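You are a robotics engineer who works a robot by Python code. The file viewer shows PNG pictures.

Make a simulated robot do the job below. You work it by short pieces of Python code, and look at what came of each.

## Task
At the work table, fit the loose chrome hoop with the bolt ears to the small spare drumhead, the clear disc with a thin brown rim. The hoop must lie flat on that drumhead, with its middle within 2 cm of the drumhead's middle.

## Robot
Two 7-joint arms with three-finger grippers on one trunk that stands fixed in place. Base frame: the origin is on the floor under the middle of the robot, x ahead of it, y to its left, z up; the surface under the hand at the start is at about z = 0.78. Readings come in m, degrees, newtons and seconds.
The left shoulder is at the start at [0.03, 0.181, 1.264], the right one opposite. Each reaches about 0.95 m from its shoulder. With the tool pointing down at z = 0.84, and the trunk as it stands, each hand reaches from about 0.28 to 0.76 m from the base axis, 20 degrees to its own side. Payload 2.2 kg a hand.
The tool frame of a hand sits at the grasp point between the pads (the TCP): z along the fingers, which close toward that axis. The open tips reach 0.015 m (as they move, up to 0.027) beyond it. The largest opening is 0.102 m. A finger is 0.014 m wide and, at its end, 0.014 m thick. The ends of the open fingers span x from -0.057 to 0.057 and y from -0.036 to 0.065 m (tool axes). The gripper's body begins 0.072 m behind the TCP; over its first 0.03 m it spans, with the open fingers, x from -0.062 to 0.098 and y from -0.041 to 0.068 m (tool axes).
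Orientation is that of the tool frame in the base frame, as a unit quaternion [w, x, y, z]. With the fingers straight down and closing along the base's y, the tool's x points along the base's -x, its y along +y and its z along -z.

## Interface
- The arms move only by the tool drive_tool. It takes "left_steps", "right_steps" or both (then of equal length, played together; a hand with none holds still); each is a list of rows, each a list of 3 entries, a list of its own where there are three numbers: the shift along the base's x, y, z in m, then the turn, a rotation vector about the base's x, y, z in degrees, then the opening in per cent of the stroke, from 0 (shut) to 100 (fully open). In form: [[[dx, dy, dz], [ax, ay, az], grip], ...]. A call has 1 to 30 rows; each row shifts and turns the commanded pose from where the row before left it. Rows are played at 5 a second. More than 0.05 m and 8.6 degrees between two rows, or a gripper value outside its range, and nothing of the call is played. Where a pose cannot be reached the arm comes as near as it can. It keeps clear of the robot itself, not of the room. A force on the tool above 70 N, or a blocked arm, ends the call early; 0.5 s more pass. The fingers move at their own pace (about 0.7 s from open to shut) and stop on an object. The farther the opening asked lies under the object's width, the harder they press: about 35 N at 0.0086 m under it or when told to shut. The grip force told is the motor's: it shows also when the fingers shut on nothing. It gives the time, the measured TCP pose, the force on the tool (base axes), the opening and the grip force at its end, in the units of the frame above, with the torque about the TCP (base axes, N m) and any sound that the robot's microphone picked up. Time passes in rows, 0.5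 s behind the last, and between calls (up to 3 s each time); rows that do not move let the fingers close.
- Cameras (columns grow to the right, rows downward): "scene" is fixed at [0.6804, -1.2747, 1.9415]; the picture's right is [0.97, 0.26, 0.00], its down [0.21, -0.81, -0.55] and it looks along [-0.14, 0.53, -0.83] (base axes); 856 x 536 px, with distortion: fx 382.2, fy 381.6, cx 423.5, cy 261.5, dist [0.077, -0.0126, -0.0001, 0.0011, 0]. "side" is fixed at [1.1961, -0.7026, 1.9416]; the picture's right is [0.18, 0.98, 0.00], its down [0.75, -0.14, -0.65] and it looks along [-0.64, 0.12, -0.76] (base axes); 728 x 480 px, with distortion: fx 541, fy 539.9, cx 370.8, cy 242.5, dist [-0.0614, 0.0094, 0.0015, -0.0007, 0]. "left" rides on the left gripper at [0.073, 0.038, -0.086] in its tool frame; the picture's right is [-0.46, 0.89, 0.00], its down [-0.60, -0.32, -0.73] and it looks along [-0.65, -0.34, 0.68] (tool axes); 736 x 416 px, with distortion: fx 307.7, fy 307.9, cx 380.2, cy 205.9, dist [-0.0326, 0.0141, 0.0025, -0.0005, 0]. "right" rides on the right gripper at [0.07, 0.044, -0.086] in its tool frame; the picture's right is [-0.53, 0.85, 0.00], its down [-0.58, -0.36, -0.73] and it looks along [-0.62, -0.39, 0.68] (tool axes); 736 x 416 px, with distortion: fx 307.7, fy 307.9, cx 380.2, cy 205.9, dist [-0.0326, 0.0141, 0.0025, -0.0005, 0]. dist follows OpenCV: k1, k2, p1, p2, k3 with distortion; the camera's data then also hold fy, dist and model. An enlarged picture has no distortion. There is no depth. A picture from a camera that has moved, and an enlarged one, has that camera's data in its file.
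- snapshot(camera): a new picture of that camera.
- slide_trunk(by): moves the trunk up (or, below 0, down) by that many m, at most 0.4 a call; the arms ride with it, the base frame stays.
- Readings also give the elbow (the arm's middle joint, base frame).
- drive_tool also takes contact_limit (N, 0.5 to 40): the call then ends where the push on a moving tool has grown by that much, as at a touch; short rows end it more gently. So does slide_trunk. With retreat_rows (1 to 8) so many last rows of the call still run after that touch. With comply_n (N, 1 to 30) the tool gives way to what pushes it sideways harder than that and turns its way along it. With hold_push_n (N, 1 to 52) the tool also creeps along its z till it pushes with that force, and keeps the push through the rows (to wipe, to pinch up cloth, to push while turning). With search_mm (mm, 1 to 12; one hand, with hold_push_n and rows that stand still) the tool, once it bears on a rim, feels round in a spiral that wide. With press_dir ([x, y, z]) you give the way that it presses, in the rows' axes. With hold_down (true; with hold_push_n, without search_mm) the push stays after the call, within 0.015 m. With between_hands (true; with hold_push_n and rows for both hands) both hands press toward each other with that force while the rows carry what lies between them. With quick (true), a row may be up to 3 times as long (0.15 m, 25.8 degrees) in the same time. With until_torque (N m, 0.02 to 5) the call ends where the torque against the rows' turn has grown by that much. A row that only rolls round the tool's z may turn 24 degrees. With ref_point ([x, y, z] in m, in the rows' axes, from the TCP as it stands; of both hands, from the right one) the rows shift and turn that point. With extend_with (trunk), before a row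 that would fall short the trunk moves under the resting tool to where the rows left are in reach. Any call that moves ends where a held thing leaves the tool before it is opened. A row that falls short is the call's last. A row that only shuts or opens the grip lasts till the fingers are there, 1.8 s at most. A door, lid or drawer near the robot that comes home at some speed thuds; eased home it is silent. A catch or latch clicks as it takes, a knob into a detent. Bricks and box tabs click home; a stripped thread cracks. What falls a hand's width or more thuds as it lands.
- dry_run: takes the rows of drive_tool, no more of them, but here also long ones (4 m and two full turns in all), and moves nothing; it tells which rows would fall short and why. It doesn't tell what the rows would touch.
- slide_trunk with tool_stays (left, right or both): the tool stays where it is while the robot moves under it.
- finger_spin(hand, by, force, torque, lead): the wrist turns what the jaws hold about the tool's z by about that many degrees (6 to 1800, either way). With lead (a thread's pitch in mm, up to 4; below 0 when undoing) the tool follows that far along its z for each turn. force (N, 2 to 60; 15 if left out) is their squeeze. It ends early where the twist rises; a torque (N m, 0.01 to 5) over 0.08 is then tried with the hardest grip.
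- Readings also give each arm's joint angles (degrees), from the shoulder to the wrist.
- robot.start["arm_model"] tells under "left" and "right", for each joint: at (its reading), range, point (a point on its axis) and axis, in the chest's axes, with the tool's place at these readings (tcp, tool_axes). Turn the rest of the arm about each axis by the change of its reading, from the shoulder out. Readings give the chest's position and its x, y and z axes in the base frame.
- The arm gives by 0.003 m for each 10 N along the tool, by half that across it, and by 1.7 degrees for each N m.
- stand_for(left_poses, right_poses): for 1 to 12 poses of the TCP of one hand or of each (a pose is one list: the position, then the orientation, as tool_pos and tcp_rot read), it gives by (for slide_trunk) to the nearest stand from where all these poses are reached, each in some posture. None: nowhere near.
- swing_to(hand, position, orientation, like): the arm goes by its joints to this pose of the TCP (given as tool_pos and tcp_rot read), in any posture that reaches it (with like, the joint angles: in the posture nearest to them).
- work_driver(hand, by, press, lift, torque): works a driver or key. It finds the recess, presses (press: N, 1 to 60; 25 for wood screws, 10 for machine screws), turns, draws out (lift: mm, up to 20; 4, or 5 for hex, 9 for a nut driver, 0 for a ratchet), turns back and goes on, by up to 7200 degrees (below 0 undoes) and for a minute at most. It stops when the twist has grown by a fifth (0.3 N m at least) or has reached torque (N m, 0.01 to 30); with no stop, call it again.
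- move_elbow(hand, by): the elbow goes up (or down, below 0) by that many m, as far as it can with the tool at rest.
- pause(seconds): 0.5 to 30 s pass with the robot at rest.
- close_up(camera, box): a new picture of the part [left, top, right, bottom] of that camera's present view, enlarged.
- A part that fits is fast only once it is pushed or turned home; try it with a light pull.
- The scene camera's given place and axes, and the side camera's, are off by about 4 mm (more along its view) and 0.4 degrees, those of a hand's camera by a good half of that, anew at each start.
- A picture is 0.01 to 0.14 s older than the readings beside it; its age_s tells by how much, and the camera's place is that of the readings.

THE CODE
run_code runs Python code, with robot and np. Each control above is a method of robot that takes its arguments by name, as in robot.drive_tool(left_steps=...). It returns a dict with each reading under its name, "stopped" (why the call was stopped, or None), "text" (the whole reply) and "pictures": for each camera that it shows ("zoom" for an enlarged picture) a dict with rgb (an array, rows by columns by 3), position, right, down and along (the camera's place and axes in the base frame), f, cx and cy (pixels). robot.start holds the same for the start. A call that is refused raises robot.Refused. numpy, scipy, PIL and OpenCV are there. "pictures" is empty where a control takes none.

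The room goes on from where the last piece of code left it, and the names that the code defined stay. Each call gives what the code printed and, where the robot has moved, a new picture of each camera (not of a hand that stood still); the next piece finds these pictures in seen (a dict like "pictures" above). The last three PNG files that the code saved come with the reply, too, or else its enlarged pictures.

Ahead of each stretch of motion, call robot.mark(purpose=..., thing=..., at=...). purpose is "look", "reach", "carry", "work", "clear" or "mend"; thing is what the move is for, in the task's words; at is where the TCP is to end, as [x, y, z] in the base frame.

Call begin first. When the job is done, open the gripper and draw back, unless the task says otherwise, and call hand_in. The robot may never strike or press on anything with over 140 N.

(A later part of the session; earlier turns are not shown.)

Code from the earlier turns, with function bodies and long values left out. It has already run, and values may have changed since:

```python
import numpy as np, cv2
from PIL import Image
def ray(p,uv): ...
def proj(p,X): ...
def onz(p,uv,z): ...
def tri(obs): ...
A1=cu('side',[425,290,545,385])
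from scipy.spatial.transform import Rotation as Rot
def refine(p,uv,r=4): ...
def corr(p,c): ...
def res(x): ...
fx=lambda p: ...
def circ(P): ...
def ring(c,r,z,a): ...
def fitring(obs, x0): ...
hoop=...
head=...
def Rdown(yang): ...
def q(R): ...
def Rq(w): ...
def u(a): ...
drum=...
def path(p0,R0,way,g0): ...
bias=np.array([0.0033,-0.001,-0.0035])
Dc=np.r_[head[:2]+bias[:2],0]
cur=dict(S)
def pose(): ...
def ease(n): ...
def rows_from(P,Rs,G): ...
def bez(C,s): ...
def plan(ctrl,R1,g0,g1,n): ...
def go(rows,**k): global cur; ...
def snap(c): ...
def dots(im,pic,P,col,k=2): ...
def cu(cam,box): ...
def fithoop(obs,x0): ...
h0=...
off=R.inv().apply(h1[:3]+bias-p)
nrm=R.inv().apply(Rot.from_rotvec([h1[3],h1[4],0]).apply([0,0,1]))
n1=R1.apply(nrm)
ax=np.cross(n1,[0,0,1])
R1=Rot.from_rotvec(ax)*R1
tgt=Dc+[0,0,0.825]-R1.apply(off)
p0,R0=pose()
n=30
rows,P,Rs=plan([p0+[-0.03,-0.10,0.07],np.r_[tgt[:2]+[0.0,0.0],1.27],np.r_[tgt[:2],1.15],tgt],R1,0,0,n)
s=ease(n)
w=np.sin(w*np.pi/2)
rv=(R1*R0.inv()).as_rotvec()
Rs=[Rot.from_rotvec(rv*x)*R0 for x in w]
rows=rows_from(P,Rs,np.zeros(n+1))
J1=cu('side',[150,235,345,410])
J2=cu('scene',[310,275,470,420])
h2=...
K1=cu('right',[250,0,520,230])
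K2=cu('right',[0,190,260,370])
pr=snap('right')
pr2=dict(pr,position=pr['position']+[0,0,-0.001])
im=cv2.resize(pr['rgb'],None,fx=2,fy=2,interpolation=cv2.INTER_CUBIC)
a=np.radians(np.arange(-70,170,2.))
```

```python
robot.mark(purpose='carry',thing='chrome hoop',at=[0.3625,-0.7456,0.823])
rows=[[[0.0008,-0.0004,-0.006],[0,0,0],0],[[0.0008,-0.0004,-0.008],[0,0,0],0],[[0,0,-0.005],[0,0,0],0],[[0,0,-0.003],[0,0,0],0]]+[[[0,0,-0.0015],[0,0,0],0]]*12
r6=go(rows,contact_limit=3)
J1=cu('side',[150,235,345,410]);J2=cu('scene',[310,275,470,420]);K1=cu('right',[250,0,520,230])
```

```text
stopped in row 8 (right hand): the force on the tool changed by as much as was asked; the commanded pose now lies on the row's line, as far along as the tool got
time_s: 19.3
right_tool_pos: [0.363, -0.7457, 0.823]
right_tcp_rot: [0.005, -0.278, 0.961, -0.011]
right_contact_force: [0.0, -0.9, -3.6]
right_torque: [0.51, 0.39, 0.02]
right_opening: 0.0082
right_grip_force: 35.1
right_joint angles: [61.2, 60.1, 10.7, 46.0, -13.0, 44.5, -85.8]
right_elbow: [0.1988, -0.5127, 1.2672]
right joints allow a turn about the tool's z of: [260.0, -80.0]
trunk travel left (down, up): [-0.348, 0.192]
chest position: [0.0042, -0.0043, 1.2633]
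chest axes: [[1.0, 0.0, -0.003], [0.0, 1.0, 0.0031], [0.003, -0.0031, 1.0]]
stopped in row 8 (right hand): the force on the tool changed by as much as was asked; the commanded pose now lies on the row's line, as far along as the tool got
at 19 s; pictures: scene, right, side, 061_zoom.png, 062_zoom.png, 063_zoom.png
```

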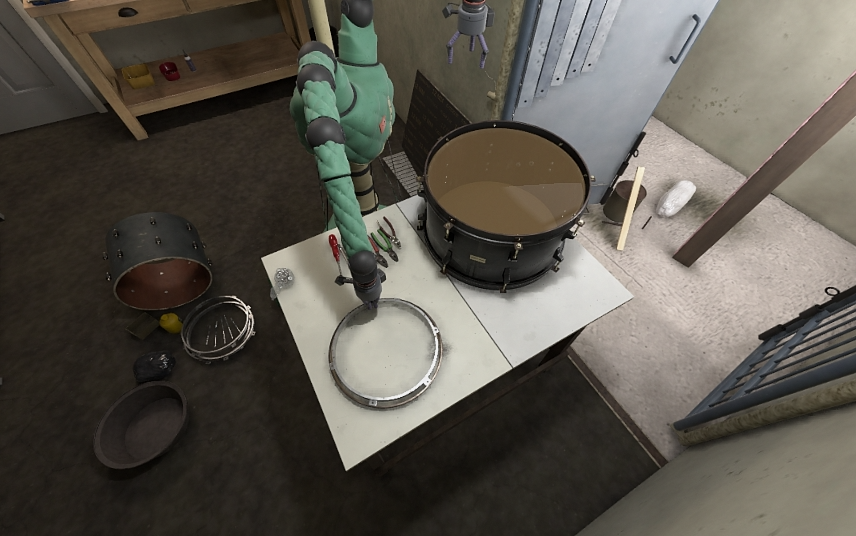

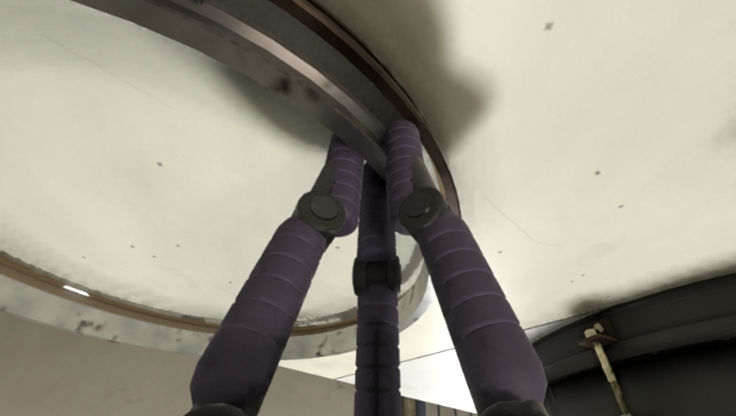

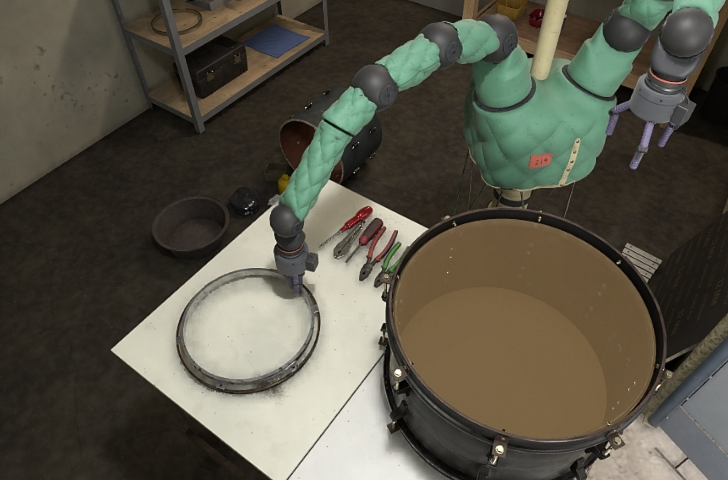

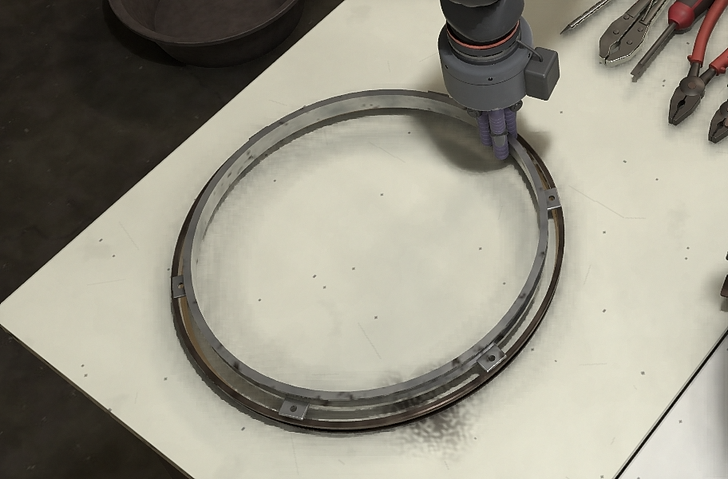

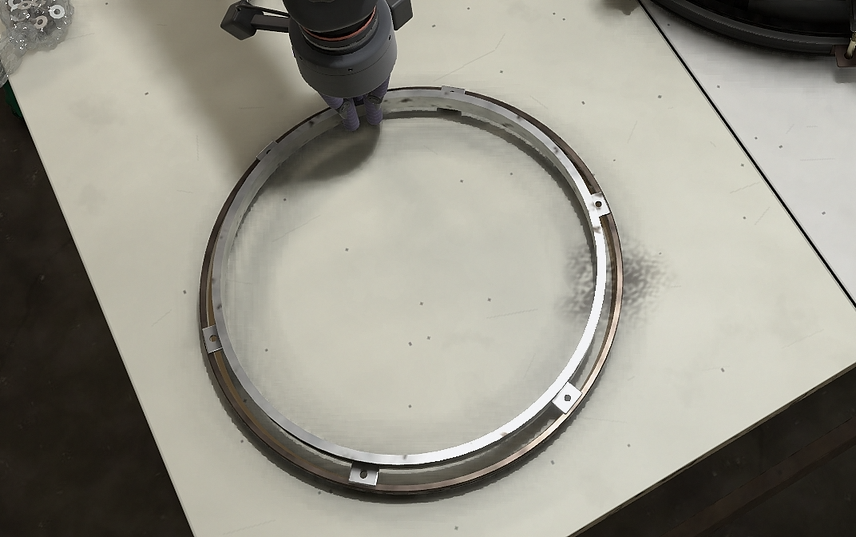

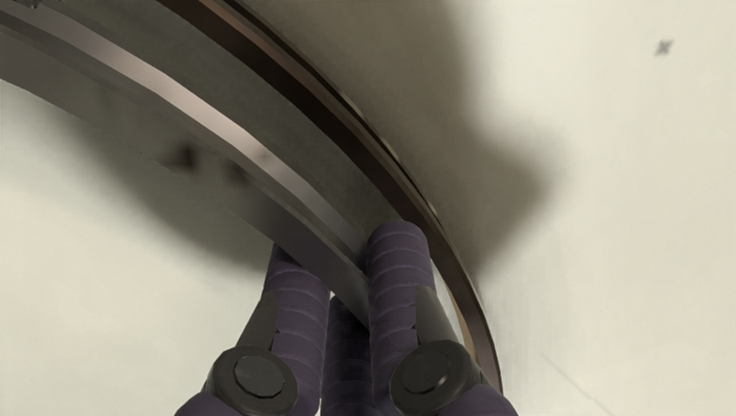

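```python
h3=fithoop([(J2,1,(213,338.5)),(J2,2,(363.5,474)),(J2,3,(567,398)),(J2,4,(598.5,204.5)),(J1,2,(181,287)),(J1,3,(293,409)),(J1,4,(491,358)),(J1,5,(552,198.5))],[.45,-.87,.80,0,0,-1.2])
print('offset',h3[:2]-head[:2], 'ear top above rim top',h3[2]-head[2])
L1=cu('scene',[355,365,445,420]);L2=cu('side',[205,330,325,405]);L3=cu('side',[260,260,340,320])
```

```text
[ 0.4474 -0.8704  0.8031] [  0.3097   0.0537 -69.0066] [ 0.9 -0.2 -0.1  0.4 -0.2  0.  -0.3 -0.2  0.2 -0.6  0.2 -0.1  0.1  0.3 -0.9 -0. ]
offset [-0.0007  0.0009] ear top above rim top 0.004194443861949448
at 19 s; pictures: 065_zoom.png, 066_zoom.png, 067_zoom.png
```

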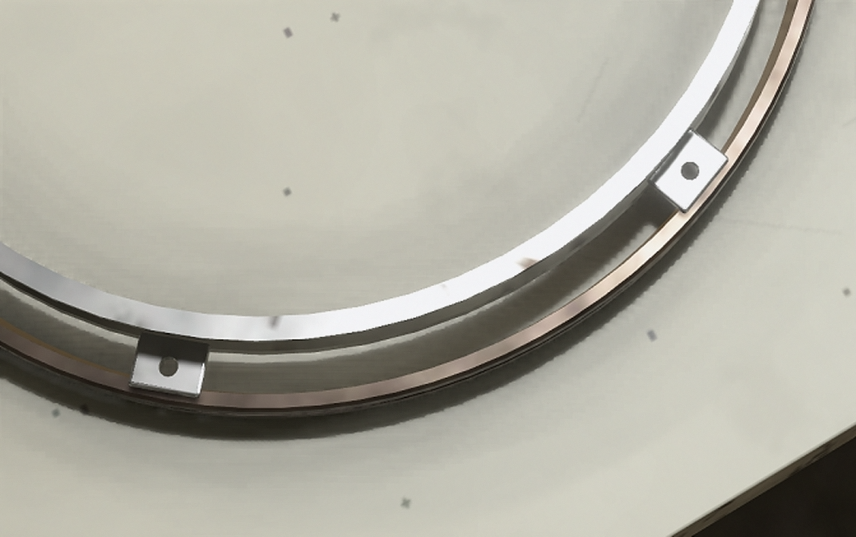

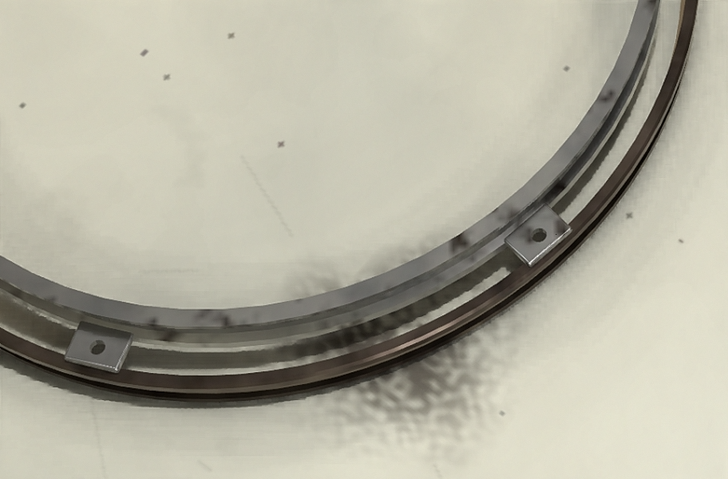

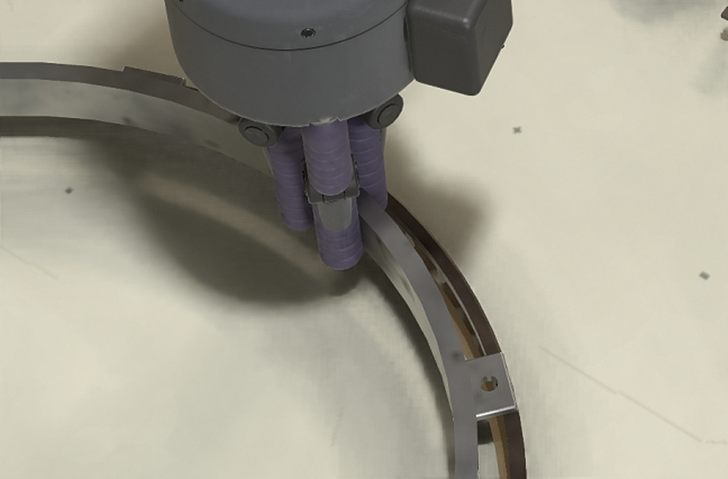

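```python
robot.mark(purpose='clear',thing='chrome hoop',at=[0.363,-0.746,0.955])
rows=[[[0,0,0.0007],[0,0,0],20],[[0,0,0.0007],[0,0,0],28],[[0,0,0.001],[0,0,0],35],[[0,0,0.001],[0,0,0],40],[[0,0,0.0015],[0,0,0],40]]+[[[0,0,z],[0,0,0],40] for z in (0.003,0.007,0.012,0.02,0.027,0.027,0.02,0.011)]
r7=go(rows)
J1=cu('side',[150,235,345,410]);J2=cu('scene',[310,275,470,420])
```

```text
None
time_s: 23.3
right_tool_pos: [0.3641, -0.7465, 0.9554]
right_tcp_rot: [0.004, -0.278, 0.961, -0.013]
right_contact_force: [0.4, -0.1, 0.3]
right_torque: [0.03, 0.03, -0.03]
right_opening: 0.0387
right_grip_force: 0.1
right_joint angles: [59.2, 43.6, 11.4, 56.5, -13.1, 50.0, -84.7]
right_elbow: [0.1867, -0.5009, 1.3743]
right joints allow a turn about the tool's z of: [250.0, -80.0]
trunk travel left (down, up): [-0.348, 0.192]
chest position: [0.0028, -0.0036, 1.263]
chest axes: [[1.0, 0.0, -0.0027], [0.0, 1.0, 0.0025], [0.0027, -0.0025, 1.0]]
at 23 s; pictures: scene, right, side, 069_zoom.png, 070_zoom.png
```

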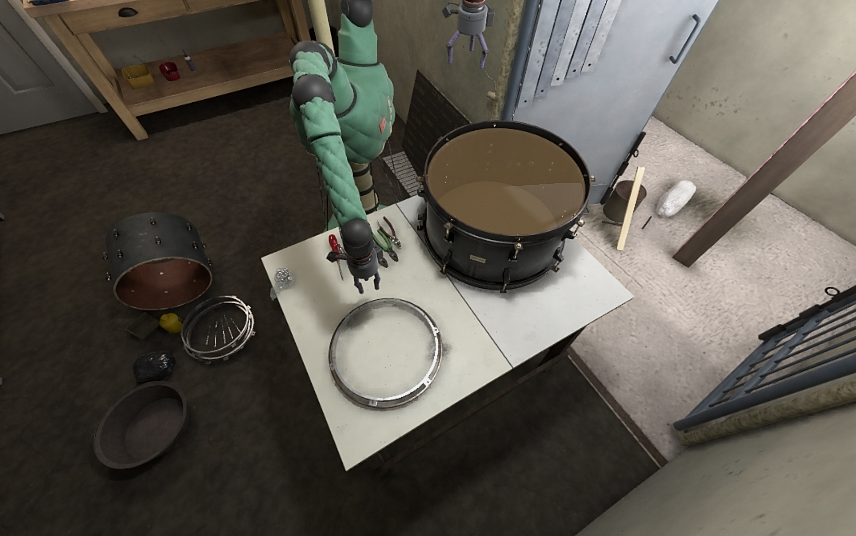

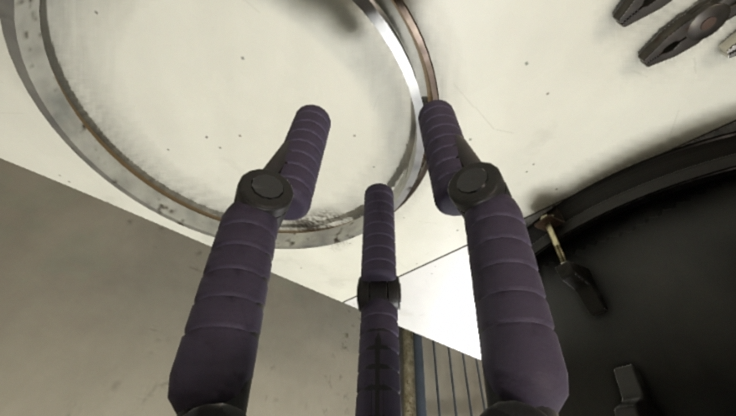

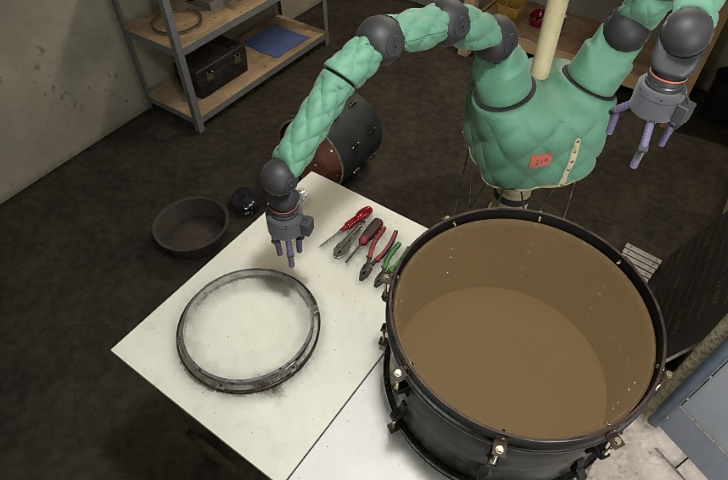

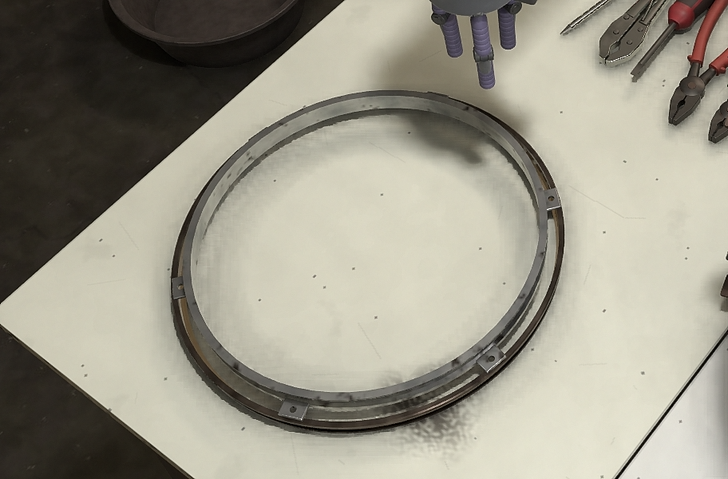

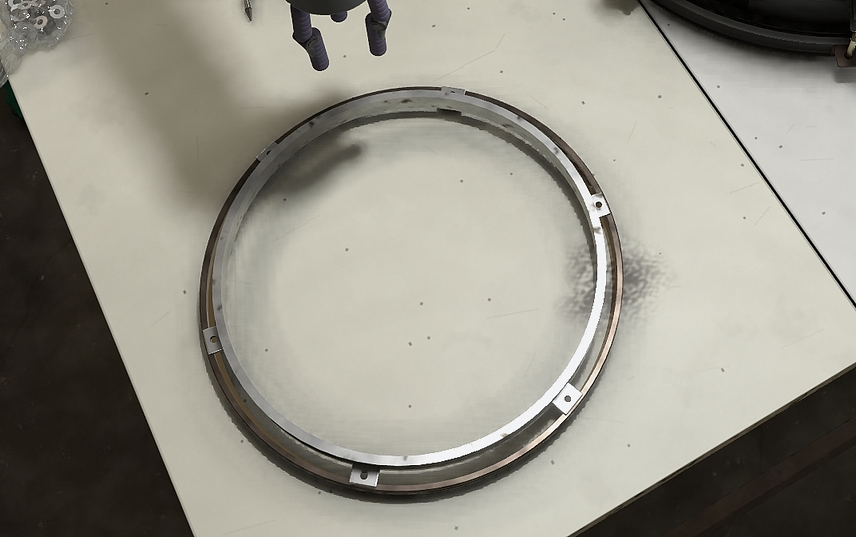

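```python
h4=fithoop([(J2,1,(213.5,339)),(J2,2,(364,475)),(J2,3,(567.5,399)),(J2,4,(598.7,205)),(J1,2,(181,288)),(J1,3,(293,409.5)),(J1,4,(491,359)),(J1,5,(551.5,199))],[.45,-.87,.80,0,0,-1.2])
hd=fitring([(J2,[(199,295),(623,280),(425,86)],0),(J2,[(400,485),(616,280)],1),(J1,[(565,235),(174,255)],0),(J1,[(340,419)],1)],head)
print('offset',h4[:2]-head[:2],h4[:2]-hd[:2],'ear top above rim top',h4[2]-head[2])
```

```text
[ 0.4478 -0.8706  0.8026] [  0.4091   0.1447 -68.9965] [ 0.8 -0.1 -0.1  0.2 -0.3 -0.2 -0.2 -0.   0.1 -0.6  0.2  0.4 -0.1  0.  -0.7 -0.1]
[ 0.4476 -0.871   0.7996  0.1767  0.1712] [-0.2  0.4 -0.1  1.   0.1  0.3 -0.4 -1. ]
offset [-0.0004  0.0006] [0.0002 0.0004] ear top above rim top 0.0036302378877305364
at 23 s; pictures: none, as the robot has not moved
```

Request:
hand_in()

```text
Handed in.
```

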